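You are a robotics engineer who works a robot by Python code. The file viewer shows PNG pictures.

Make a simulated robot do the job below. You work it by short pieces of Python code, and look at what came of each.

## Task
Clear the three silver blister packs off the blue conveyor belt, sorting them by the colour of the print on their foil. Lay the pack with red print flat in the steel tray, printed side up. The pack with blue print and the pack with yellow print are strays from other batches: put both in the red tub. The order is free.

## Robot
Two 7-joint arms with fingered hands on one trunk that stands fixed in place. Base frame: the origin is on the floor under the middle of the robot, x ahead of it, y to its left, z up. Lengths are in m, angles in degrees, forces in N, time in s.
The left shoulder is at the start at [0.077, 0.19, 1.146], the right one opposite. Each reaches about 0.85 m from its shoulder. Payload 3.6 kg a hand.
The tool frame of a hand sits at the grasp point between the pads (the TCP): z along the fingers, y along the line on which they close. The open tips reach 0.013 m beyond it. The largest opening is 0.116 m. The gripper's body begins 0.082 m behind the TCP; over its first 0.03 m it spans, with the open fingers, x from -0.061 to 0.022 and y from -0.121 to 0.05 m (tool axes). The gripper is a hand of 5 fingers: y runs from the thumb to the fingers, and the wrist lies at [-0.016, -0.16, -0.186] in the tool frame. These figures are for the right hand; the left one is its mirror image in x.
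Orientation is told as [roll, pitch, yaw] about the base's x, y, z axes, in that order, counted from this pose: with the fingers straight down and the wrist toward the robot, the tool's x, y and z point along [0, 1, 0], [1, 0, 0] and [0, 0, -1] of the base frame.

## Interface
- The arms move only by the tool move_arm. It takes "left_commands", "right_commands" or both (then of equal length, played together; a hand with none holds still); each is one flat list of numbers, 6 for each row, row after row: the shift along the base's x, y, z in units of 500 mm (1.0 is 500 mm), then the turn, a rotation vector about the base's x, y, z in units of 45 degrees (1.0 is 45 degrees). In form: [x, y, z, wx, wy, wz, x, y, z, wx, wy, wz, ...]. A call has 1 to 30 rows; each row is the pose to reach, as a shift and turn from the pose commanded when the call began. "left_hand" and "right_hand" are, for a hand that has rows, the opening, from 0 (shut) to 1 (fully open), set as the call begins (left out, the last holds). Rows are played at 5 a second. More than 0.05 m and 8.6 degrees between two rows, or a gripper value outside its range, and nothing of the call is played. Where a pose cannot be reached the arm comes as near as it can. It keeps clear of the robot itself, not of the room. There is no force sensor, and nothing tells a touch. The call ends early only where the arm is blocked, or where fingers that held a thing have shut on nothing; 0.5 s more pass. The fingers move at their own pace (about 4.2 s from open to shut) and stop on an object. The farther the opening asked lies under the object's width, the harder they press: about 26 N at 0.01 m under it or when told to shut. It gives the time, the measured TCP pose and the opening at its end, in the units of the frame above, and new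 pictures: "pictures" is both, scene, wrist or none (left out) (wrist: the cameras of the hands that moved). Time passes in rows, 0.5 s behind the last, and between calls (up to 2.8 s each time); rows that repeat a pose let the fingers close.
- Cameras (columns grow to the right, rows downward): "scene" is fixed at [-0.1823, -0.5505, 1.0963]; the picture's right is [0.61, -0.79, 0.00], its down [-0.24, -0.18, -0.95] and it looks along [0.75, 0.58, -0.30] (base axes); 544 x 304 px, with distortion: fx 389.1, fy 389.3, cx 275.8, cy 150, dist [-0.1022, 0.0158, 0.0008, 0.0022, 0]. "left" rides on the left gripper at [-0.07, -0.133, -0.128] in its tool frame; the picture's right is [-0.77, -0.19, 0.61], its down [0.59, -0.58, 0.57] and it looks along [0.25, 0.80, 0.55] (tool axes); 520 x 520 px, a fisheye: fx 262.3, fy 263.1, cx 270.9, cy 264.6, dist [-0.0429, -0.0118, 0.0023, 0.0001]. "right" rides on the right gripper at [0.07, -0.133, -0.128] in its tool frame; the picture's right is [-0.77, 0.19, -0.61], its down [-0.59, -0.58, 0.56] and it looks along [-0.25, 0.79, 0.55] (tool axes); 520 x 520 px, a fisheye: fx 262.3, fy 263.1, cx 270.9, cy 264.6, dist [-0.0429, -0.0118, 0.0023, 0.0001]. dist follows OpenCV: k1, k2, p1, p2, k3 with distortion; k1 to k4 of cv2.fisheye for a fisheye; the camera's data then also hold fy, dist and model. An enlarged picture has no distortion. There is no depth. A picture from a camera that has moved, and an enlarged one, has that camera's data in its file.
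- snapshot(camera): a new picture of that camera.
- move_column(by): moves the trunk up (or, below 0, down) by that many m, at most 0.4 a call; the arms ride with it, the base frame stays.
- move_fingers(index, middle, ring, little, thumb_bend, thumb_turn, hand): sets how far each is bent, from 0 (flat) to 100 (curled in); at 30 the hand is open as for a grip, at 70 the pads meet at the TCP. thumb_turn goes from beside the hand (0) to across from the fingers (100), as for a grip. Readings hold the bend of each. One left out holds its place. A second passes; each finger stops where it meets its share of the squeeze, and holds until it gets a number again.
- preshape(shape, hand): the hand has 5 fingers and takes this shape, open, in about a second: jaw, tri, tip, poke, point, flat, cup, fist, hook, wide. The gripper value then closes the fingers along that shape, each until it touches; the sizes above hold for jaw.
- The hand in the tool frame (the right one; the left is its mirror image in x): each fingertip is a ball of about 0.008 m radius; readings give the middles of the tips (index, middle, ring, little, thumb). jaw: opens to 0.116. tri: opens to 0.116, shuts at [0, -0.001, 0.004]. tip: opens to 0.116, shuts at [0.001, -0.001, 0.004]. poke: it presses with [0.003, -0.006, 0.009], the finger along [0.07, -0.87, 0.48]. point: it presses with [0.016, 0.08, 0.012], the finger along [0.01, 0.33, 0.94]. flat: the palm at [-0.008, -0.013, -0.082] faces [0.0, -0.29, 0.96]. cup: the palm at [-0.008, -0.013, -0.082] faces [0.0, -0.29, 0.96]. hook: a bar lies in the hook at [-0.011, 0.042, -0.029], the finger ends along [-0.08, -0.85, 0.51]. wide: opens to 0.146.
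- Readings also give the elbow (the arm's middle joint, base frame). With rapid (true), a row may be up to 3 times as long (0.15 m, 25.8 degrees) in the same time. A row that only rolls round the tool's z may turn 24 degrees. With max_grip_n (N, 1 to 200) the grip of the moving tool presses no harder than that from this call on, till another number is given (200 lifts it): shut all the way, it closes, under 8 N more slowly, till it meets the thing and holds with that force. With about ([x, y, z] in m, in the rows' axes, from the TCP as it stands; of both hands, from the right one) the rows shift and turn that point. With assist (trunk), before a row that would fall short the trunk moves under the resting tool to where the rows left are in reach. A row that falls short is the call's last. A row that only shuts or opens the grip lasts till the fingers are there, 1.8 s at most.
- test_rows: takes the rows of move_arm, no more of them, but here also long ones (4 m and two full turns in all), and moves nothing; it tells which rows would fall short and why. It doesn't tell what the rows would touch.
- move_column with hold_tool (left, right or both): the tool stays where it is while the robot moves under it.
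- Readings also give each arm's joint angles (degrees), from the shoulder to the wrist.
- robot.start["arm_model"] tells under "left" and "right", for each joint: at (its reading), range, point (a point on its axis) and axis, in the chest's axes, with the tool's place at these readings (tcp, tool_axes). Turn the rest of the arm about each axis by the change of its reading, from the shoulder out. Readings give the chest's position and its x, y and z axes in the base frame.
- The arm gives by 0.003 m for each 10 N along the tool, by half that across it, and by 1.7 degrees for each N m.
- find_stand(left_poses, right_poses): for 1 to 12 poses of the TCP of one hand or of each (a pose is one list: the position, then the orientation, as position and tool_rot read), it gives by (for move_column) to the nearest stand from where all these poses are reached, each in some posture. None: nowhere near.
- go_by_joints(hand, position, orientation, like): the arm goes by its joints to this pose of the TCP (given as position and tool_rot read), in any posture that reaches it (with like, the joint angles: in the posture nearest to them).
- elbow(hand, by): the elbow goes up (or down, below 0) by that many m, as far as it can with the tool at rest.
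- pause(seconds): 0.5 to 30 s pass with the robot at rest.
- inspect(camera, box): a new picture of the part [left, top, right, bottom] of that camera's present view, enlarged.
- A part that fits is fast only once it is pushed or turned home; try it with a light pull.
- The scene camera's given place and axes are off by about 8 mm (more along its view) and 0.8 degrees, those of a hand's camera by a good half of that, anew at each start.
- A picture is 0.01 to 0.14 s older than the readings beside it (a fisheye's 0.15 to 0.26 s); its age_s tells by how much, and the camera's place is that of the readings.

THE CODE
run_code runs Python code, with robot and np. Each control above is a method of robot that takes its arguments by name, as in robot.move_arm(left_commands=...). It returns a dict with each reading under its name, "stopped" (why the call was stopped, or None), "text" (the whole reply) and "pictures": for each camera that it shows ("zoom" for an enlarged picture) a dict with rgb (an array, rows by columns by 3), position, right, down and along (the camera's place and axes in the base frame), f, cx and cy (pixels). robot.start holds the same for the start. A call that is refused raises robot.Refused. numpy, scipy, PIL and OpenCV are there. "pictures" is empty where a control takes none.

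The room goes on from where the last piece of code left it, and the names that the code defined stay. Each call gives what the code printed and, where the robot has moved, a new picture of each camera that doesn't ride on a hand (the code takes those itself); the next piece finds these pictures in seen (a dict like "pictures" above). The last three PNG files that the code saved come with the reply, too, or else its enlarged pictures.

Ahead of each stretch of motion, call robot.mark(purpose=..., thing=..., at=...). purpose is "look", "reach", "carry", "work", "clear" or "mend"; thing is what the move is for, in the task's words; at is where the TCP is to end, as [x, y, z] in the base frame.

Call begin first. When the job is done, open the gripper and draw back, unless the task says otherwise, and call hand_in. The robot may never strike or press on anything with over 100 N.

Request:
begin()

```text
The code runs in /workdir/runs/start0.
t: 0.0
left_position: [0.512, 0.2056, 1.1165]
left_tool_rot: [0.0, 0.0, 0.0]
left_opening: 0.1162
left_shape: jaw
left_bend: [30.0, 30.0, 30.0, 30.0, 30.0, 98.0]
left_fingertips: [[-0.0094, 0.0665, 0.0052], [0.0099, 0.0659, 0.006], [0.0282, 0.0656, -0.0001], [0.044, 0.0654, -0.0198], [-0.0002, -0.0676, 0.0034]]
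left_joint angles: [60.3, 55.8, -3.4, 127.8, 55.5, -115.0, 47.5]
left_elbow: [0.2963, 0.4042, 1.0841]
right_position: [0.5494, -0.2262, 1.1841]
right_tool_rot: [-0.1, -0.1, 0.0]
right_opening: 0.1157
right_shape: jaw
right_bend: [30.0, 30.0, 30.0, 30.0, 30.0, 98.0]
right_fingertips: [[0.0095, 0.0665, 0.0051], [-0.0099, 0.0662, 0.0053], [-0.0278, 0.0662, 0.0003], [-0.0434, 0.0665, -0.0204], [-0.0001, -0.0668, 0.0051]]
right_joint angles: [73.5, 63.7, -10.9, 111.8, 62.3, -108.5, 42.6]
right_elbow: [0.3009, -0.4106, 1.154]
trunk travel left (down, up): [-0.334, 0.428]
chest position: [0.0389, 0.0001, 1.1412]
chest axes: [[0.9916, -0.0002, -0.1292], [0.0002, 1.0, 0.0], [0.1292, 0.0, 0.9916]]
at 0 s; pictures: scene
```

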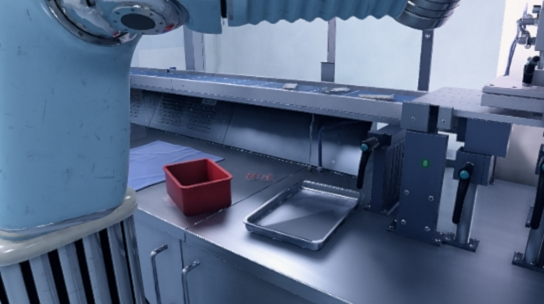

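```python
from PIL import Image
import cv2, json
def save(p,name,scale=1):
    im=Image.fromarray(np.asarray(p['rgb']).astype(np.uint8))
    if scale!=1: im=im.resize((int(im.width*scale),int(im.height*scale)),Image.LANCZOS)
    im.save(name)
print(robot.start.keys())
for k,v in robot.start.items():
    if k not in('pictures','text'): print(k,v)
L0=robot.snapshot(camera='left'); R0=robot.snapshot(camera='right')
print(L0['text'])
for k,v in L0['pictures']['left'].items():
    if k!='rgb': print(k,v)
save(L0['pictures']['left'],'l0.png',2); save(R0['pictures']['right'],'r0.png',2)
Z=robot.inspect(camera='scene',box=[260,60,420,130])
save(Z['pictures']['zoom'],'z0.png')
print({k:v for k,v in Z['pictures']['zoom'].items() if k!='rgb'}, Z['pictures']['zoom']['rgb'].shape)
```

```text
dict_keys(['stopped', 'text', 't', 'left_position', 'left_tool_rot', 'left_opening', 'left_shape', 'left_bend', 'left_fingertips', 'left_joint angles', 'left_elbow', 'right_position', 'right_tool_rot', 'right_opening', 'right_shape', 'right_bend', 'right_fingertips', 'right_joint angles', 'right_elbow', 'trunk travel left (down, up)', 'chest position', 'chest axes', 'pictures', 'arm_model'])
stopped None
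t 0.0
left_position [0.512, 0.2056, 1.1165]
left_tool_rot [0.0, 0.0, 0.0]
left_opening 0.1162
left_shape jaw
left_bend [30.0, 30.0, 30.0, 30.0, 30.0, 98.0]
left_fingertips [[-0.0094, 0.0665, 0.0052], [0.0099, 0.0659, 0.006], [0.0282, 0.0656, -0.0001], [0.044, 0.0654, -0.0198], [-0.0002, -0.0676, 0.0034]]
left_joint angles [60.3, 55.8, -3.4, 127.8, 55.5, -115.0, 47.5]
left_elbow [0.2963, 0.4042, 1.0841]
right_position [0.5494, -0.2262, 1.1841]
right_tool_rot [-0.1, -0.1, 0.0]
right_opening 0.1157
right_shape jaw
right_bend [30.0, 30.0, 30.0, 30.0, 30.0, 98.0]
right_fingertips [[0.0095, 0.0665, 0.0051], [-0.0099, 0.0662, 0.0053], [-0.0278, 0.0662, 0.0003], [-0.0434, 0.0665, -0.0204], [-0.0001, -0.0668, 0.0051]]
right_joint angles [73.5, 63.7, -10.9, 111.8, 62.3, -108.5, 42.6]
right_elbow [0.3009, -0.4106, 1.154]
trunk travel left (down, up) [-0.334, 0.428]
chest position [0.0389, 0.0001, 1.1412]
chest axes [[0.9916, -0.0002, -0.1292], [0.0002, 1.0, 0.0], [0.1292, 0.0, 0.9916]]
arm_model {'left': {'at': [60.32, 55.79, -3.45, 127.8, 55.53, -114.95, 47.55], 'range': [[-66.0, 170.0], [-23.0, 147.0], [-147.0, 147.0], [2.0, 144.0], [-164.0, 164.0], [-115.0, 115.0], [-172.0, 172.0]], 'point': [[0.0196, 0.1246, 0.0001], [0.037, 0.1896, 0.0098], [0.1006, 0.2561, -0.0075], [0.2642, 0.4027, -0.0247], [0.2893, 0.3521, 0.0538], [0.2893, 0.2211, 0.1993], [0.3346, 0.2211, 0.1681]], 'axis': [[0.0001, -0.9553, -0.2955], [0.4949, -0.2567, 0.8302], [-0.679, -0.7104, 0.1851], [0.5115, -0.6387, -0.5748], [0.0, 0.669, -0.7433], [-0.4188, -0.6749, -0.6075], [-0.8233, 0.0001, 0.5676]], 'slides': [False, False, False, False, False, False, False], 'tcp': [0.4721, 0.2049, 0.0352], 'tool_axes': [[0.0001, 1.0, 0.0], [0.9916, -0.0001, 0.1291], [0.1291, 0.0, -0.9916]]}, 'right': {'at': [73.54, 63.68, -10.92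, 111.78, 62.28, -108.47, 42.57], 'range': [[-66.0, 170.0], [-23.0, 147.0], [-147.0, 147.0], [2.0, 144.0], [-164.0, 164.0], [-115.0, 115.0], [-172.0, 172.0]], 'point': [[0.0196, -0.1246, 0.0001], [0.0388, -0.1883, 0.0139], [0.1006, -0.2586, 0.0165], [0.2568, -0.4111, 0.0467], [0.2916, -0.368, 0.1259], [0.3181, -0.2423, 0.2737], [0.3634, -0.2423, 0.2425]], 'axis': [[-0.0001, -0.9553, 0.2955], [-0.283, -0.2834, -0.9163], [0.6602, -0.7505, 0.0283], [-0.6295, -0.5324, 0.5659], [0.1354, 0.642, 0.7547], [0.3846, -0.736, 0.5571], [0.8232, 0.0003, -0.5678]], 'slides': [False, False, False, False, False, False, False], 'tcp': [0.5009, -0.226, 0.1096], 'tool_axes': [[-0.0007, 1.0, -0.0003], [0.9917, 0.0007, 0.1289], [0.1289, -0.0002, -0.9917]]}}
taken
position [0.3794 0.1344 1.2431]
right [-0.1884 -0.7696 -0.6102]
down [-0.5767  0.5895 -0.5656]
along [ 0.795   0.2454 -0.5548]
f 262.3
cx 270.9
cy 264.6
fy 263.1
dist [-0.0429 -0.0118  0.0023  0.0001]
model fisheye
age_s 0.22
{'position': array([-0.1823, -0.5505,  1.0963]), 'right': array([ 0.6117, -0.7911,  0.    ]), 'down': array([-0.2369, -0.1832, -0.9541]), 'along': array([ 0.7548,  0.5836, -0.2994]), 'f': 1301.1, 'cx': 53.2, 'cy': 340.2, 'age_s': 0.096} (307, 544, 3)
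at 0 s; pictures: l0.png, r0.png, z0.png
```

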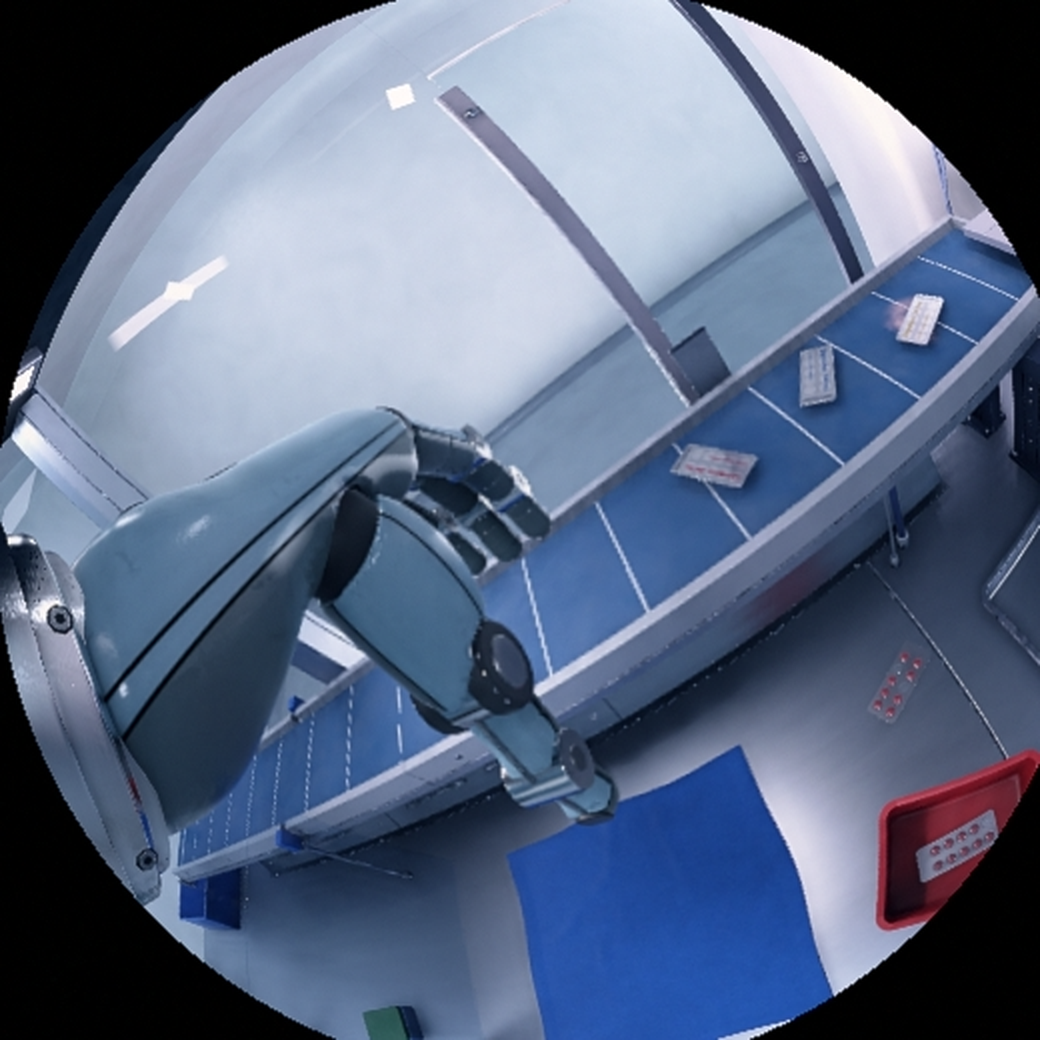

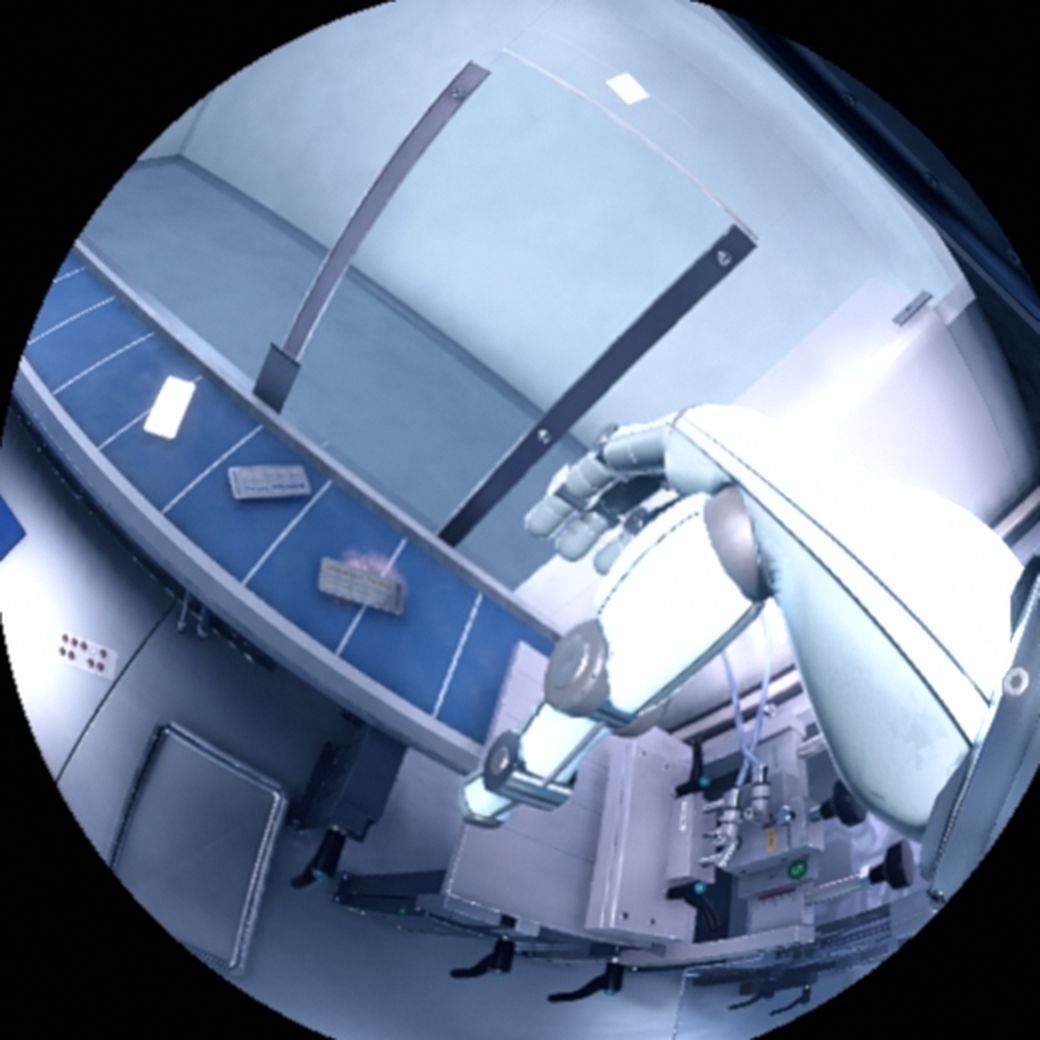

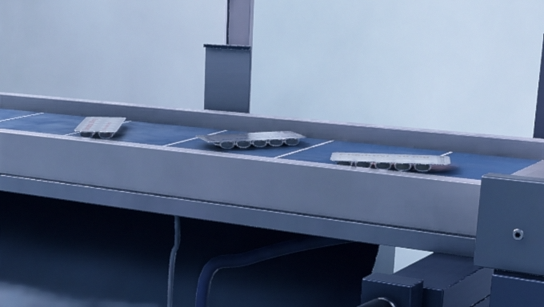

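```python
def zoom(cam,box):
    r=robot.inspect(camera=cam,box=box); return r['pictures']['zoom']
zl=[zoom('left',[332,208,382,258]),zoom('left',[384,163,434,213]),zoom('left',[435,135,485,185])]
zr=[zoom('right',[58,178,112,232]),zoom('right',[108,214,162,268]),zoom('right',[153,265,207,319])]
zs=[zoom('scene',[272,72,312,102]),zoom('scene',[310,72,360,106]),zoom('scene',[350,80,404,114])]
print([z['rgb'].shape for z in zl+zr+zs])
def cat(ps,name):
    h=max(p['rgb'].shape[0] for p in ps)
    Image.fromarray(np.hstack([np.pad(p['rgb'],((0,h-p['rgb'].shape[0]),(0,0),(0,0))) for p in ps]).astype(np.uint8)).save(name)
cat(zl,'zl.png');cat(zr,'zr.png');cat(zs,'zs.png')
for z in zl+zr+zs: print({k:v for k,v in z.items() if k!='rgb'})
```

```text
[(520, 520, 3), (520, 520, 3), (520, 520, 3), (520, 520, 3), (520, 520, 3), (520, 520, 3), (307, 544, 3), (307, 544, 3), (307, 544, 3)]
{'position': array([0.3794, 0.1344, 1.2431]), 'right': array([-0.1884, -0.7696, -0.6102]), 'down': array([-0.5767,  0.5895, -0.5656]), 'along': array([ 0.795 ,  0.2454, -0.5548]), 'f': 1939.9, 'cx': -421.8, 'cy': 513.7, 'age_s': 0.22}
{'position': array([0.3794, 0.1344, 1.2431]), 'right': array([-0.1884, -0.7696, -0.6102]), 'down': array([-0.5767,  0.5895, -0.5656]), 'along': array([ 0.795 ,  0.2454, -0.5548]), 'f': 1608.6, 'cx': -760.3, 'cy': 830.5, 'age_s': 0.22}
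{'position': array([0.3794, 0.1344, 1.2431]), 'right': array([-0.1884, -0.7696, -0.6102]), 'down': array([-0.5767,  0.5895, -0.5656]), 'along': array([ 0.795 ,  0.2454, -0.5548]), 'f': 902.7, 'cx': -702.4, 'cy': 798.6, 'age_s': 0.22}
{'position': array([ 0.4178, -0.1562,  1.3136]), 'right': array([ 0.1889, -0.7696,  0.61  ]), 'down': array([-0.5782, -0.5891, -0.5644]), 'along': array([ 0.7937, -0.2461, -0.5563]), 'f': 1061.5, 'cx': 1278.6, 'cy': 596.8, 'age_s': 0.221}
{'position': array([ 0.4178, -0.1562,  1.3136]), 'right': array([ 0.1889, -0.7696,  0.61  ]), 'down': array([-0.5782, -0.5891, -0.5644]), 'along': array([ 0.7937, -0.2461, -0.5563]), 'f': 1714.6, 'cx': 1282.2, 'cy': 445.5, 'age_s': 0.221}
{'position': array([ 0.4178, -0.1562,  1.3136]), 'right': array([ 0.1889, -0.7696,  0.61  ]), 'down': array([-0.5782, -0.5891, -0.5644]), 'along': array([ 0.7937, -0.2461, -0.5563]), 'f': 1939.9, 'cx': 983.7, 'cy': 36.5, 'age_s': 0.221}
{'position': array([-0.1823, -0.5505,  1.0963]), 'right': array([ 0.6117, -0.7911,  0.    ]), 'down': array([-0.2369, -0.1832, -0.9541]), 'along': array([ 0.7548,  0.5836, -0.2994]), 'f': 3948.6, 'cx': 107.1, 'cy': 794.9, 'age_s': 0.096}
{'position': array([-0.1823, -0.5505,  1.0963]), 'right': array([ 0.6117, -0.7911,  0.    ]), 'down': array([-0.2369, -0.1832, -0.9541]), 'along': array([ 0.7548,  0.5836, -0.2994]), 'f': 3462.6, 'cx': -257.9, 'cy': 699.3, 'age_s': 0.096}
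{'position': array([-0.1823, -0.5505,  1.0963]), 'right': array([ 0.6117, -0.7911,  0.    ]), 'down': array([-0.2369, -0.1832, -0.9541]), 'along': array([ 0.7548,  0.5836, -0.2994]), 'f': 3427.5, 'cx': -627.5, 'cy': 625.2, 'age_s': 0.096}
at 0 s; pictures: zl.png, zr.png, zs.png
```

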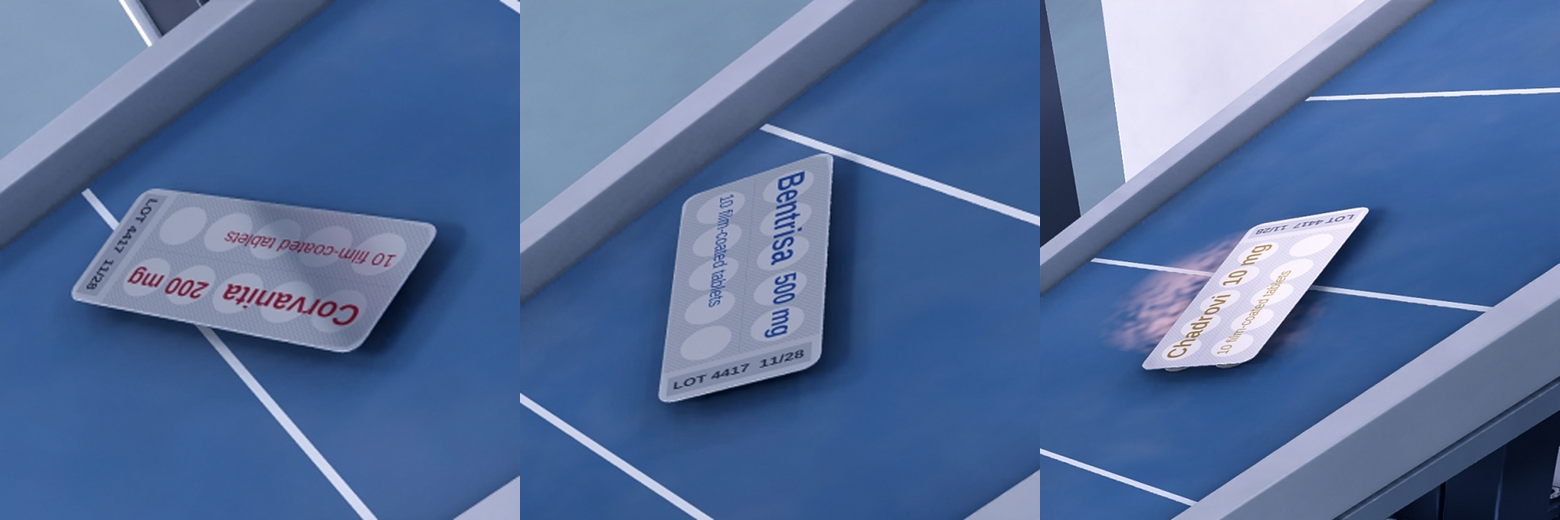

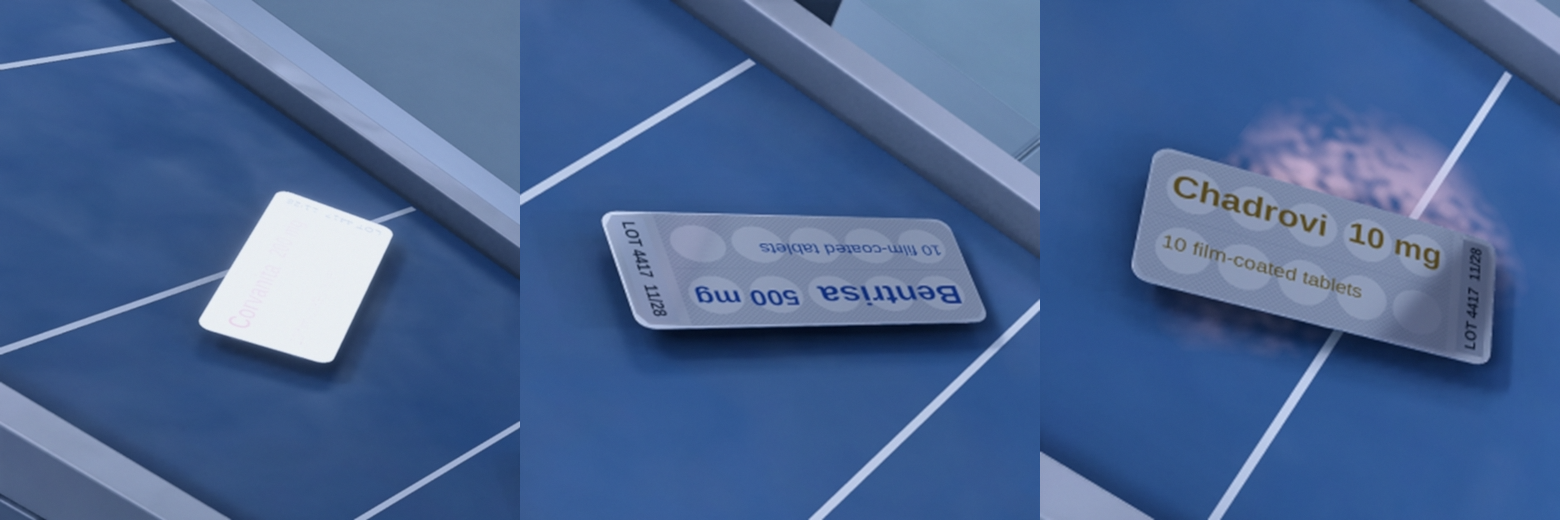

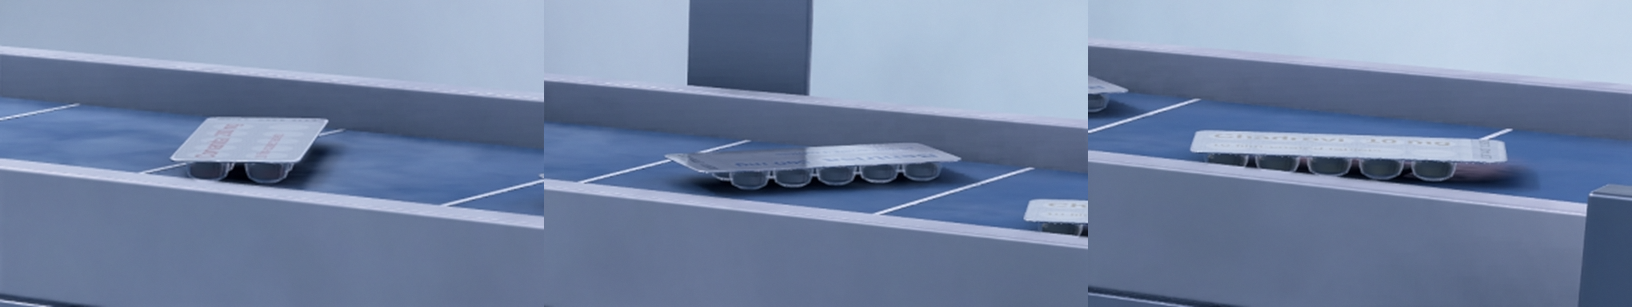

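```python
def ray(p,u,v):
    if p.get('model')=='fisheye':
        K=np.array([[p['f'],0,p['cx']],[0,p['fy'],p['cy']],[0,0,1.]])
        x,y=cv2.fisheye.undistortPoints(np.array([[[u,v]]],float),K,np.array(p['dist'],float))[0,0]
    elif 'dist' in p:
        K=np.array([[p['f'],0,p['cx']],[0,p.get('fy',p['f']),p['cy']],[0,0,1.]])
        x,y=cv2.undistortPoints(np.array([[[u,v]]],float),K,np.array(p['dist'],float))[0,0]
    else:
        x=(u-p['cx'])/p['f']; y=(v-p['cy'])/p['f']
    d=x*np.array(p['right'])+y*np.array(p['down'])+np.array(p['along'])
    return np.array(p['position'],float),d/np.linalg.norm(d)
def tri(*rs):
    A=np.zeros((3,3));b=np.zeros(3)
    for o,d in rs:
        M=np.eye(3)-np.outer(d,d);A+=M;b+=M@o
    X=np.linalg.solve(A,b)
    return X,[round(float(np.linalg.norm(np.cross(X-o,d))),4) for o,d in rs]
def onz(p,u,v,z):
    o,d=ray(p,u,v); return o+d*(z-o[2])/d[2]
def proj(p,X):
    X=np.atleast_2d(X)-np.array(p['position']); Rm=np.array([p['right'],p['down'],p['along']]); c=X@Rm.T
    K=np.array([[p['f'],0,p['cx']],[0,p.get('fy',p['f']),p['cy']],[0,0,1.]])
    if p.get('model')=='fisheye':
        return cv2.fisheye.projectPoints(c.reshape(-1,1,3),np.zeros(3),np.zeros(3),K,np.array(p['dist'],float))[0].reshape(-1,2)
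    d=np.array(p['dist'],float) if 'dist' in p else np.zeros(5)
    return cv2.projectPoints(c.reshape(-1,1,3),np.zeros(3),np.zeros(3),K,d)[0].reshape(-1,2)
np.set_printoptions(precision=4,suppress=True,linewidth=150)
# order: LOT-start, 11/28, name-start, 10film
obs={'red':([(150,187),(69,299),(352,354),(439,225)],[(395,228),(278,189),(196,326),(331,365)],[(329,119),(207,117),(169,161),(297,163)]),
'blue':([(137,405),(300,365),(314,152),(163,198)],[(79,211),(118,329),(469,322),(425,220)],[(168,151),(122,157),(417,160),(375,146)]),
'yellow':([(330,206),(222,222),(101,369),(210,362)],[(450,366),(459,241),(116,146),(89,277)],[(419,162),(414,140),(106,130),(101,153)])}
C={}
for i,(k,(a,b,c)) in enumerate(obs.items()):
    P=[]
    for j in range(4):
        X,e=tri(ray(zl[i],*a[j]),ray(zr[i],*b[j])); P.append(X)
        print(k,j,X,e,'scene proj',proj(zs[i],X)[0].round(0),c[j])
    P=np.array(P);C[k]=P
    print(' centre',P.mean(0),'sides',[round(np.linalg.norm(P[j]-P[(j+1)%4]),4) for j in range(4)])
```

```text
red 0 [0.7713 0.097  0.9452] [0.0014, 0.0014] scene proj [353. 102.] (329, 119)
red 1 [0.7548 0.1279 0.9447] [0.0007, 0.0007] scene proj [233. 102.] (207, 117)
red 2 [0.6857 0.0905 0.9432] [0.0001, 0.0001] scene proj [195. 145.] (169, 161)
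red 3 [0.7028 0.0599 0.9425] [0.0001, 0.0001] scene proj [323. 150.] (297, 163)
 centre [0.7287 0.0938 0.9439] sides [np.float64(0.035), np.float64(0.0786), np.float64(0.035), np.float64(0.078)]
blue 0 [ 0.7206 -0.003   0.9418] [0.0005, 0.0005] scene proj [136. 148.] (168, 151)
blue 1 [ 0.6986 -0.0301  0.9415] [0.0005, 0.0005] scene proj [176. 166.] (122, 157)
blue 2 [ 0.7619 -0.0818  0.9408] [0.0009, 0.0009] scene proj [436. 159.] (417, 160)
blue 3 [ 0.783  -0.0544  0.9422] [0.0005, 0.0005] scene proj [386. 138.] (375, 146)
 centre [ 0.741  -0.0423  0.9416] sides [np.float64(0.0349), np.float64(0.0818), np.float64(0.0346), np.float64(0.0809)]
yellow 0 [ 0.7102 -0.2176  0.9398] [0.0008, 0.0008] scene proj [431. 164.] (419, 162)
yellow 1 [ 0.7389 -0.2041  0.9427] [0.0022, 0.0022] scene proj [424. 134.] (414, 140)
yellow 2 [ 0.7095 -0.1284  0.941 ] [0.0009, 0.0009] scene proj [123. 127.] (106, 130)
yellow 3 [ 0.6783 -0.1416  0.9401] [0.0006, 0.0006] scene proj [117. 149.] (101, 153)
 centre [ 0.7092 -0.1729  0.9409] sides [np.float64(0.0318), np.float64(0.0812), np.float64(0.0338), np.float64(0.0824)]
at 0 s; pictures: none, as the robot has not moved
```

```python
zt_s=zoom('scene',[235,170,375,260]); zb_s=zoom('scene',[140,145,280,225])
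zt_r=zoom('right',[35,350,165,500]); zb_l=zoom('left',[420,360,520,480]); zt_l=zoom('left',[420,240,520,380])
cat([zt_s,zb_s],'a.png'); cat([zt_r,zb_l,zt_l],'b.png')
S0=robot.snapshot(camera='scene')['pictures']['scene']; save(S0,'s0.png',3)
```

```text
at 0 s; pictures: a.png, b.png, s0.png
```

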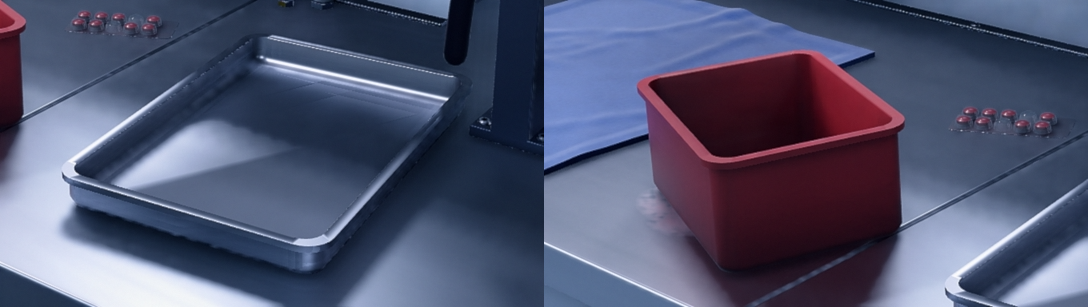

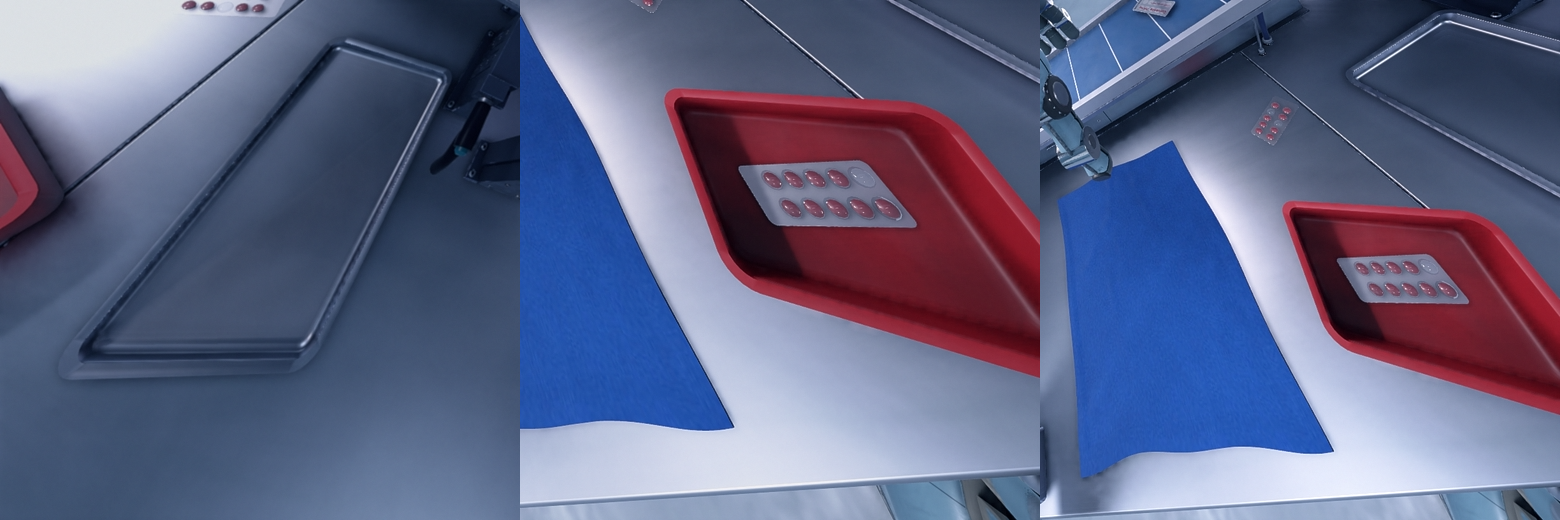

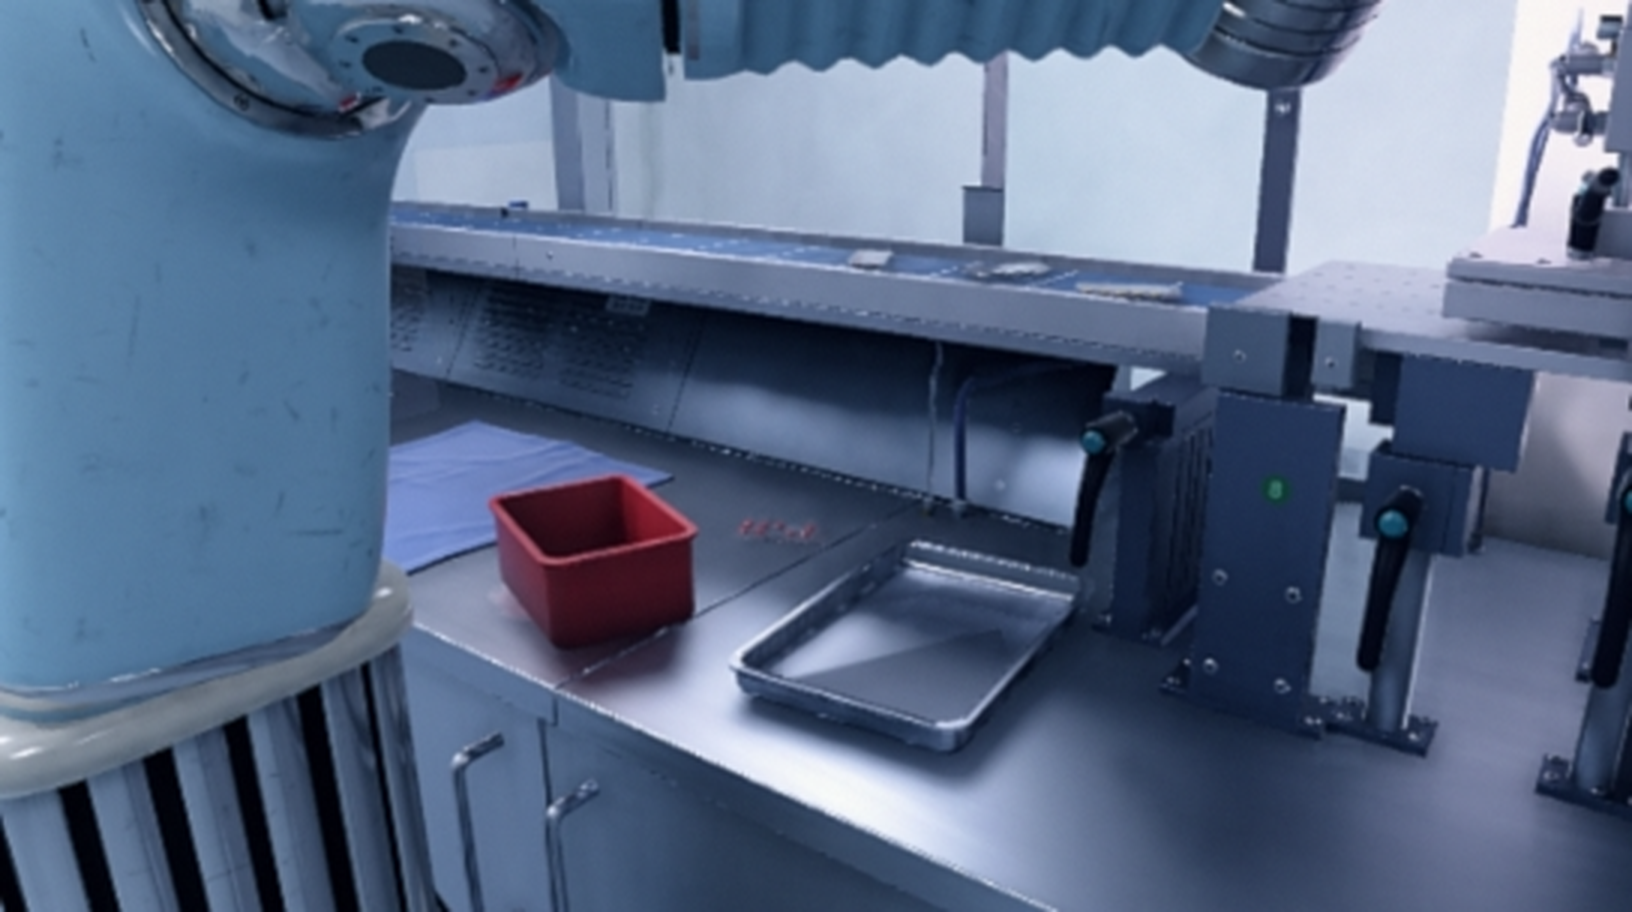

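```python
# tray rim outer corners: far-left, far-right, near-right, near-left
ts=[(258,32),(472,73),(322,253),(55,174)]
tr=[(337,38),(454,70),(303,373),(53,381)]
for a,b in zip(ts,tr): print('tray',*tri(ray(zt_s,*a),ray(zt_r,*b)))
print('tray FL l/r',*tri(ray(zt_l,302,72),ray(zt_r,337,38)))
print('tray FR l/r',*tri(ray(zt_l,402,10),ray(zt_r,454,70)))
# tub rim: far-left, far-right, near-right, near-left
bs=[(268,47),(366,123),(168,165),(89,81)]
bl=[(142,88),(415,103),None,(220,285)]
for a,b in zip(bs,bl):
    if b: print('tub',*tri(ray(zb_s,*a),ray(zb_l,*b)))
print('cloth corner',*tri(ray(zb_s,331,53),ray(zt_l,133,141)))
Lp=L0['pictures']['left'];Rp=R0['pictures']['right']
print('loose pack',*tri(ray(Lp,897/2,683/2),ray(Rp,85/2,653/2),ray(S0,778/3,530/3)))
for z in (0.70,0.71,0.72,0.73):
    print(z,[onz(zb_s,*a,z) for a in bs])
# belt line ends
print('belt line far end (red)',*tri(ray(zl[0],86,190),ray(zr[0],414,209)))
print('belt line far end (blue)',*tri(ray(zl[1],243,126),ray(zr[1],525,298)))
print('belt line far end (yellow)',*tri(ray(zl[2],52,259),ray(zr[2],468,73)))
```

```text
tray [ 0.5436 -0.0674  0.749 ] [0.0008, 0.0008]
tray [ 0.5669 -0.2218  0.7506] [0.0012, 0.0012]
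tray [ 0.3227 -0.2532  0.7445] [0.0017, 0.0017]
tray [ 0.3022 -0.0951  0.7458] [0.0023, 0.0023]
tray FL l/r [ 0.5462 -0.0682  0.7553] [0.0036, 0.0036]
tray FR l/r [ 0.5666 -0.2236  0.7465] [0.002, 0.002]
tub [0.4346 0.1311 0.7944] [0.0052, 0.0052]
tub [ 0.3775 -0.0089  0.7931] [0.0039, 0.0039]
tub [0.3268 0.1733 0.7912] [0.0054, 0.0054]
cloth corner [0.5844 0.2265 0.7307] [0.0053, 0.0053]
loose pack [0.5404 0.0565 0.729 ] [0.0037, 0.0013, 0.0048]
0.7 [array([0.6208, 0.3468, 0.7   ]), array([0.5435, 0.1586, 0.7   ]), array([0.4034, 0.2115, 0.7   ]), array([0.475, 0.396, 0.7  ])]
0.71 [array([0.6005, 0.3241, 0.71  ]), array([0.5252, 0.1407, 0.71  ]), array([0.3887, 0.1923, 0.71  ]), array([0.4585, 0.3722, 0.71  ])]
0.72 [array([0.5803, 0.3015, 0.72  ]), array([0.5069, 0.1228, 0.72  ]), array([0.3739, 0.1731, 0.72  ]), array([0.4419, 0.3483, 0.72  ])]
0.73 [array([0.56  , 0.2789, 0.73  ]), array([0.4886, 0.1049, 0.73  ]), array([0.3591, 0.1539, 0.73  ]), array([0.4253, 0.3244, 0.73  ])]
belt line far end (red) [0.7946 0.1077 0.9379] [0.0005, 0.0005]
belt line far end (blue) [ 0.7904 -0.085   0.9361] [0.0026, 0.0026]
belt line far end (yellow) [ 0.7967 -0.1837  0.9354] [0.0008, 0.0008]
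at 0 s; pictures: none, as the robot has not moved
```

```python
zp_l=zoom('left',[315,140,435,260]); zp_r=zoom('right',[90,155,240,305]); zn_l=zoom('left',[330,200,450,320]); zn_r=zoom('right',[30,190,190,350])
cat([zp_l,zp_r],'a.png'); cat([zn_l,zn_r],'b.png')
zf_l=zoom('left',[190,190,310,310]); zf_r=zoom('right',[240,190,360,310]); zth_l=zoom('left',[230,330,330,430]); zth_r=zoom('right',[210,330,310,430])
Image.fromarray(np.vstack([np.hstack([zf_l['rgb'],zf_r['rgb']]),np.hstack([zth_l['rgb'],zth_r['rgb']])])).save('c.png')
```

```text
at 0 s; pictures: a.png, b.png, c.png
```

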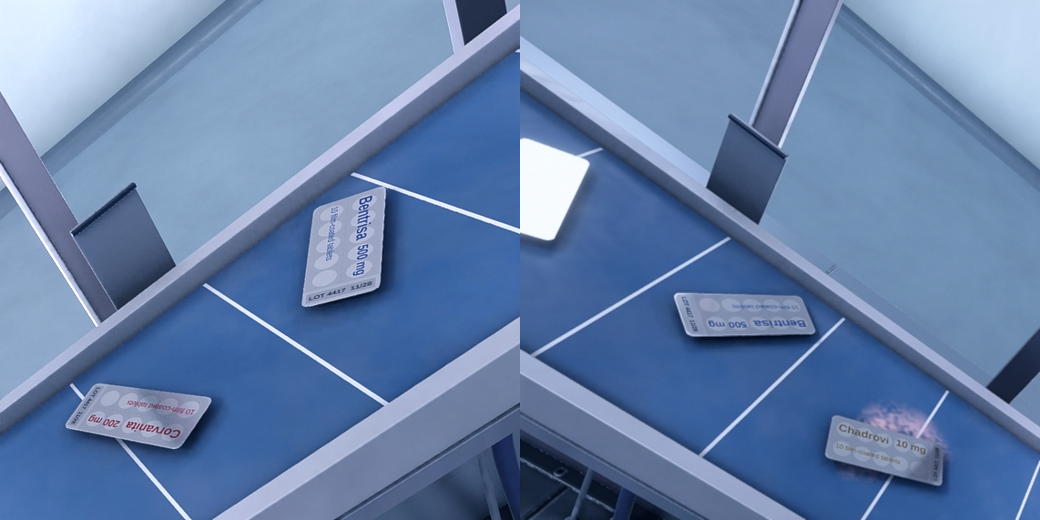

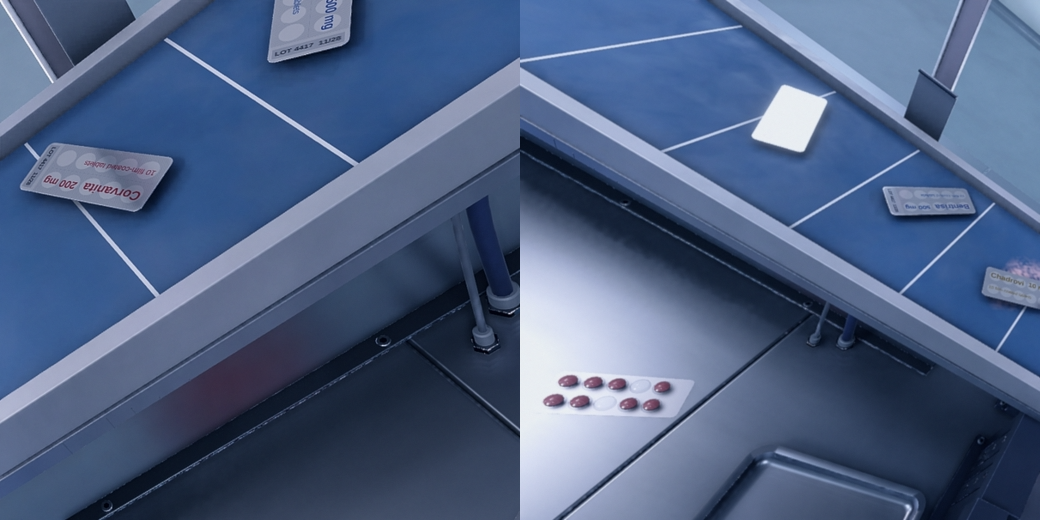

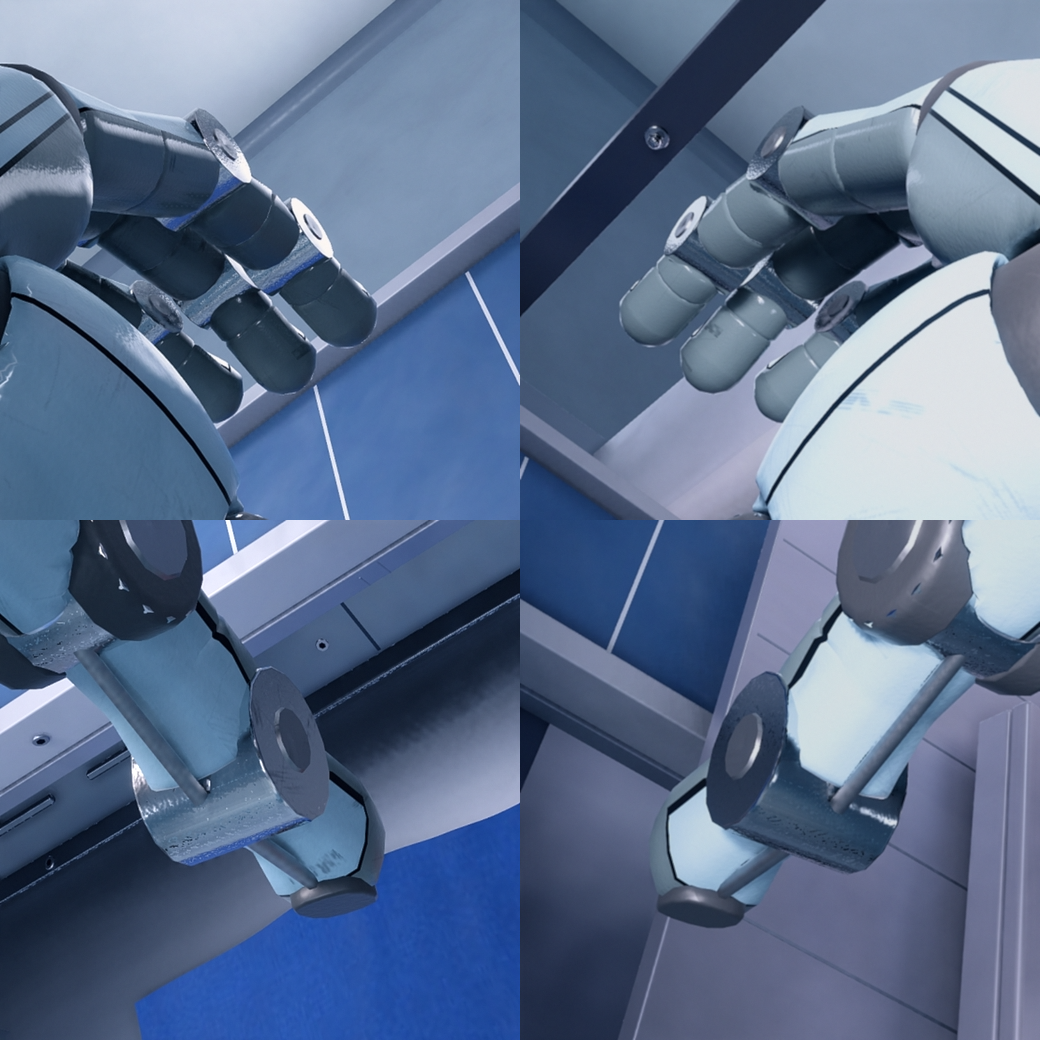

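```python
print('plate top',*tri(ray(zp_l,71,232),ray(zp_r,209,114)),*tri(ray(zp_l,134,183),ray(zp_r,268,155)))
print('post1 screw',*tri(ray(Lp,471/2,113/2),ray(Rp,458/2,93/2)))
print('post2 screw',*tri(ray(Lp,801/2,157/2),ray(Rp,544/2,436/2)))
print('line ends',*tri(ray(zp_l,204,285),ray(zp_r,210,239)),*tri(ray(zp_l,353,174),ray(zp_r,324,319)))
print('screw',*tri(ray(zn_l,383,341),ray(zn_r,105,203)))
print('seam end',*tri(ray(zn_l,409,339),ray(zn_r,289,316)))
for z in (0.935,0.94,0.945,0.95):
    print(z,'near rail inner top',onz(zn_l,358,163,z),onz(zn_l,158,295,z),onz(zn_r,270,227,z),onz(zn_r,381,294,z),' outer',onz(zn_l,300,228,z),onz(zn_r,270,243,z))
    print('   far rail inner top',onz(zp_l,200,265,z),' outer',onz(zp_l,200,247,z), 'scene near',onz(zs[0],272,186,z),'far',onz(zs[0],272,80,z))

from scipy.ndimage import map_coordinates, gaussian_filter
def refine(p,cs,w=7):
    im=p['rgb'].astype(float); g=gaussian_filter(im[...,0]*0.7+im[...,1]*0.3,0.7)
    cs=np.array(cs,float); c0=cs.mean(0); lines=[]
    for j in range(4):
        a,b=cs[j],cs[(j+1)%4]; t=(b-a)/np.linalg.norm(b-a); n=np.array([t[1],-t[0]])
        if n@(a-c0)<0:n=-n
        pts=[]
        for s in np.linspace(.18,.82,40):
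            q=a+(b-a)*s; ks=np.arange(-w,w,.1); pr=map_coordinates(g,[(q[1]+ks*n[1]),(q[0]+ks*n[0])],order=3,mode='nearest')
            d=np.gradient(pr); pts.append(q+n*ks[np.argmin(d)])
        vx,vy,x0,y0=cv2.fitLine(np.array(pts,np.float32),cv2.DIST_HUBER,0,.01,.01).ravel()
        lines.append(np.cross([x0,y0,1],[x0+vx*100,y0+vy*100,1]))
    out=[]
    for j in range(4):
        h=np.cross(lines[j-1],lines[j]); out.append(h[:2]/h[2])
    return np.array(out)
OB={}
for i,(k,(a,b,c)) in enumerate(obs.items()):
    a2=refine(zl[i],a);b2=refine(zr[i],b); OB[k]=(a2,b2)
    P=np.array([tri(ray(zl[i],*a2[j]),ray(zr[i],*b2[j]))[0] for j in range(4)]);C[k]=P
    print(k,(a2-a).round(1).tolist(),(b2-b).round(1).tolist());print(P,[tri(ray(zl[i],*a2[j]),ray(zr[i],*b2[j]))[1][0] for j in range(4)])
    print(' centre',P.mean(0),'sides',[round(float(np.linalg.norm(P[j]-P[(j+1)%4])),4) for j in range(4)])
from scipy.spatial.transform import Rotation as Rot
B0=np.array([[0,1,0],[1,0,0],[0,0,-1.]]).T
def toolR(rpy): return Rot.from_euler('xyz',rpy,degrees=True).as_matrix()@B0
st=robot.start
for h,zf,zt in (('left',zf_l,zth_l),('right',zf_r,zth_r)):
    tips=np.array(st[h+'_position'])+np.array(st[h+'_fingertips'])@toolR(st[h+'_tool_rot']).T
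    print(h,proj(zf,tips[:3]).round(1).tolist(),proj(zt,tips[4]).round(1),zf['f'],zt['f'])
```

```text
plate top [0.8284 0.0549 1.0042] [0.0006, 0.0006] [0.8315 0.0104 1.0028] [0.0018, 0.0018]
post1 screw [0.8855 0.0478 1.3033] [0.0015, 0.0015]
post2 screw [ 0.8781 -0.2302  1.0807] [0.0009, 0.0009]
line ends [0.7973 0.011  0.9349] [0.0005, 0.0005] [ 0.7967 -0.0866  0.9348] [0.0008, 0.0008]
screw [0.5678 0.0649 0.9555] [0.0129, 0.0129]
seam end [0.6732 0.0015 0.7397] [0.0021, 0.0021]
0.935 near rail inner top [0.6413 0.0108 0.935 ] [0.6422 0.1085 0.935 ] [0.6389 0.012  0.935 ] [ 0.6386 -0.0876  0.935 ]  outer [0.6294 0.0465 0.935 ] [0.6271 0.0011 0.935 ]
   far rail inner top [0.8157 0.0022 0.935 ]  outer [ 0.8315 -0.0074  0.935 ] scene near [0.683  0.0626 0.935 ] far [0.8661 0.1929 0.935 ]
0.94 near rail inner top [0.6371 0.0128 0.94  ] [0.6379 0.1089 0.94  ] [0.636  0.0098 0.94  ] [ 0.6357 -0.0885  0.94  ]  outer [0.6254 0.0479 0.94  ] [ 0.6243 -0.001   0.94  ]
   far rail inner top [0.8086 0.0043 0.94  ]  outer [ 0.8242 -0.0051  0.94  ] scene near [0.6562 0.0436 0.94  ] far [0.8336 0.1698 0.94  ]
0.945 near rail inner top [0.6328 0.0148 0.945 ] [0.6336 0.1093 0.945 ] [0.6331 0.0076 0.945 ] [ 0.6328 -0.0894  0.945 ]  outer [0.6213 0.0494 0.945 ] [ 0.6215 -0.0031  0.945 ]
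   far rail inner top [0.8015 0.0065 0.945 ]  outer [ 0.8169 -0.0028  0.945 ] scene near [0.6294 0.0246 0.945 ] far [0.8011 0.1468 0.945 ]
0.95 near rail inner top [0.6286 0.0168 0.95  ] [0.6294 0.1098 0.95  ] [0.6302 0.0054 0.95  ] [ 0.6299 -0.0903  0.95  ]  outer [0.6173 0.0508 0.95  ] [ 0.6188 -0.0052  0.95  ]
   far rail inner top [0.7945 0.0086 0.95  ]  outer [ 0.8095 -0.0005  0.95  ] scene near [0.6025 0.0056 0.95  ] far [0.7686 0.1238 0.95  ]
red [[-4.9, -0.6], [-4.3, -1.0], [2.0, 1.0], [3.9, -0.5]] [[0.1, 1.7], [0.5, -1.3], [-1.8, -0.2], [-0.9, 0.5]]
[[0.7724 0.0975 0.9444]
 [0.7557 0.1284 0.9448]
 [0.685  0.0904 0.9435]
 [0.7018 0.0595 0.9431]] [0.0006, 0.0005, 0.0002, 0.0003]
 centre [0.7287 0.094  0.944 ] sides [0.0352, 0.0803, 0.0353, 0.0802]
blue [[-0.6, 0.7], [0.1, -0.1], [-0.5, -3.5], [0.0, -0.5]] [[-2.2, -1.3], [-0.3, 0.2], [1.0, -0.4], [1.6, -1.1]]
[[ 0.7202 -0.0026  0.9421]
 [ 0.6985 -0.0301  0.9415]
 [ 0.7618 -0.082   0.9417]
 [ 0.7834 -0.0546  0.9422]] [0.0005, 0.0004, 0.0007, 0.0007]
 centre [ 0.741  -0.0423  0.9419] sides [0.035, 0.0819, 0.0349, 0.0818]
yellow [[3.3, -1.4], [-9.5, 2.6], [-3.7, 0.2], [-0.3, 0.1]] [[-0.4, 1.7], [-2.7, 0.5], [-1.3, -2.1], [-1.2, 0.2]]
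[[ 0.7092 -0.2176  0.9404]
 [ 0.7411 -0.2036  0.9411]
 [ 0.7101 -0.1278  0.9411]
 [ 0.6782 -0.1415  0.9402]] [0.0008, 0.001, 0.0006, 0.0005]
 centre [ 0.7096 -0.1726  0.9407] sides [0.0349, 0.0819, 0.0347, 0.0822]
left [[333.8, 308.9], [273.6, 361.1], [198.5, 392.8]] [[305.2 301.4]] 1069.5 1016.7
right [[138.2, 312.8], [200.3, 362.3], [270.5, 394.4]] [[199.7 305.4]] 1061.5 1014.7
at 0 s; pictures: none, as the robot has not moved
```

```python
from scipy.interpolate import CubicSpline, PchipInterpolator
CMD={h:(np.array(st[h+'_position'],float),Rot.from_euler('xyz',[0,0,0],degrees=True)) for h in('left','right')}
def E(r,p,y): return Rot.from_euler('xyz',[r,p,y],degrees=True)
def plan(h,wps,v=0.04,w=7.0,start=None,nmin=2,ease=True):
    p0,r0=start or CMD[h]
    Q=np.array([np.zeros(6)]+[np.r_[np.array(p)-p0,np.degrees((r*r0.inv()).as_rotvec())] for p,r in wps])
    def cost(D): return np.maximum(np.linalg.norm(D[:,:3],axis=1)/v,np.linalg.norm(D[:,3:],axis=1)/w)
    s=np.r_[0,np.cumsum(np.maximum(cost(np.diff(Q,axis=0)),1e-6))]
    f=PchipInterpolator(s,Q); ss=np.linspace(0,s[-1],600); QQ=f(ss)
    a=np.r_[0,np.cumsum(cost(np.diff(QQ,axis=0)))]
    n=max(nmin,int(np.ceil(a[-1]+(2 if ease else 0))))
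    k=np.arange(1,n+1); vel=np.minimum(1,np.minimum(k,n+1-k)/3) if ease else np.ones(n)
    u=np.cumsum(vel)/vel.sum()*a[-1]
    return f(np.interp(u,a,ss))
def torows(Q): return (Q/np.array([.5]*3+[45]*3)).ravel().tolist()
LOG=[]
def show(r,h):
    print('t',r['t'],'stopped',r['stopped'],h,r[h+'_position'],r[h+'_tool_rot'],'open',r[h+'_opening'],'bend',r[h+'_bend'])
    print('  tips',r[h+'_fingertips']); print('  joints',r[h+'_joint angles'],'elbow',r[h+'_elbow'],'chest',r['chest position'])
def go(h,wps,hand=None,v=0.04,w=7.0,nmin=2,hold=0,**kw):
    Q=plan(h,wps,v,w,nmin=nmin)
    if hold: Q=np.vstack([Q]+[Q[-1:]]*hold)
    a={h+'_commands':torows(Q)}
    if hand is not None:a[h+'_hand']=hand
    r=robot.move_arm(**a,**kw); LOG.append(r)
    CMD[h]=(np.array(wps[-1][0],float),wps[-1][1]); print(len(Q),'rows'); show(r,h)
    if r['stopped']: print(r['text'])
    return r
def test(h,wps):
    p0,r0=CMD[h]
    Q=np.array([np.r_[np.array(p)-p0,np.degrees((r*r0.inv()).as_rotvec())] for p,r in wps])
    print(robot.test_rows(**{h+'_commands':torows(Q)})['text'])
def yawof(P):
    d=(P[0]+P[1]-P[2]-P[3]); return np.degrees(np.arctan2(d[1],d[0]))
print({k:yawof(P) for k,P in C.items()})
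test('left',[([.62,.15,1.07],E(0,0,-30)),([.729,.094,1.0],E(0,0,-61.7)),([.729,.094,.948],E(0,0,-61.7)),([.70,.09,1.0],E(0,0,-61.7)),([.52,0,.98],E(0,0,-65)),([.45,-.12,.85],E(0,0,-70)),([.434,-.155,.74],E(0,0,-70))])
test('right',[([.71,-.173,1.0],E(0,0,22)),([.71,-.173,.948],E(0,0,22)),([.68,-.17,1.0],E(0,0,22)),([.5,-.05,.98],E(0,0,45)),([.36,.07,.87],E(0,0,68)),([.35,.08,.78],E(0,0,68)),([.5,0,1.0],E(0,0,55)),([.741,-.042,1.0],E(0,0,50.6)),([.741,-.042,.948],E(0,0,50.6))])
print([onz(zb_s,*a,.797) for a in bs]); print([onz(zb_l,*a,.797) for a in bl if a])
```

```text
{'red': np.float64(28.289952249944616), 'blue': np.float64(140.5893389238819), 'yellow': np.float64(-67.78366478052226)}
every row is in reach
left fingertips at the last pose, as now bent (base frame): [[0.448, -0.221, 0.734], [0.466, -0.214, 0.734], [0.483, -0.208, 0.739], [0.498, -0.203, 0.759], [0.411, -0.093, 0.735]]
every row is in reach
right fingertips at the last pose, as now bent (base frame): [[0.776, 0.015, 0.944], [0.791, 0.003, 0.944], [0.805, -0.009, 0.949], [0.817, -0.019, 0.969], [0.699, -0.094, 0.945]]
[array([0.4242, 0.1272, 0.797 ]), array([ 0.3659, -0.0149,  0.797 ]), array([0.2601, 0.025 , 0.797 ]), array([0.3142, 0.1644, 0.797 ])]
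[array([0.4383, 0.1278, 0.797 ]), array([ 0.3804, -0.0104,  0.797 ]), array([0.3318, 0.1695, 0.797 ])]
at 0 s; pictures: scene
```

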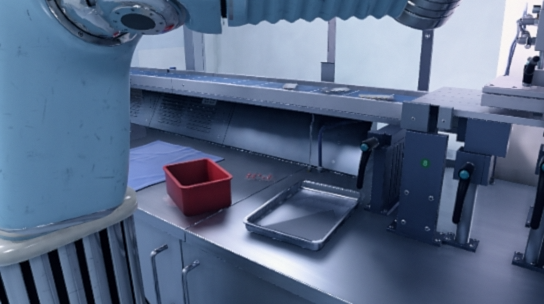

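```python
robot.mark(purpose='reach',thing='blister pack with red print',at=[0.729,0.094,0.948])
r=robot.preshape(shape='tri',hand='left'); show(r,'left')
r=go('left',[([.66,.128,1.065],E(0,0,-45)),([.727,.093,0.995],E(0,0,-61.7))],hand=0.52)
H1=r
P1=robot.snapshot(camera='left')['pictures']['left']; save(P1,'a.png',2)
print(proj(P1,C['red']))
```

```text
t 0.9 stopped None left [0.5119, 0.2058, 1.1165] [0.0, 0.0, 0.0] open 0.1071 bend [30.0, 30.0, 93.0, 92.0, 36.0, 98.0]
  tips [[-0.0102, 0.0654, 0.0047], [0.0099, 0.0659, 0.006], [0.0258, -0.0258, -0.0468], [0.0375, -0.0275, -0.0519], [-0.0002, -0.0676, 0.0034]]
  joints [60.3, 55.8, -3.5, 127.8, 55.5, -115.0, 47.6] elbow [0.2963, 0.4042, 1.0841] chest [0.0388, 0.0001, 1.1412]
12 rows
t 4.0 stopped None left [0.7274, 0.0925, 0.9942] [0.0, 0.2, -61.5] open 0.0602 bend [49.0, 49.0, 95.0, 96.0, 49.0, 100.0]
  tips [[-0.0093, 0.0376, 0.0046], [0.0093, 0.038, 0.0044], [0.0249, -0.027, -0.0511], [0.0378, -0.0289, -0.0604], [0.0005, -0.0386, 0.005]]
  joints [81.2, 31.1, -17.9, 37.0, 78.2, -78.1, -52.4] elbow [0.3862, 0.2573, 1.1171] chest [0.039, 0.0002, 1.1409]
[[264.3795 346.0551]
 [271.0555 376.2752]
 [349.402  330.2087]
 [334.3598 300.9733]]
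at 4 s; pictures: scene, a.png
```

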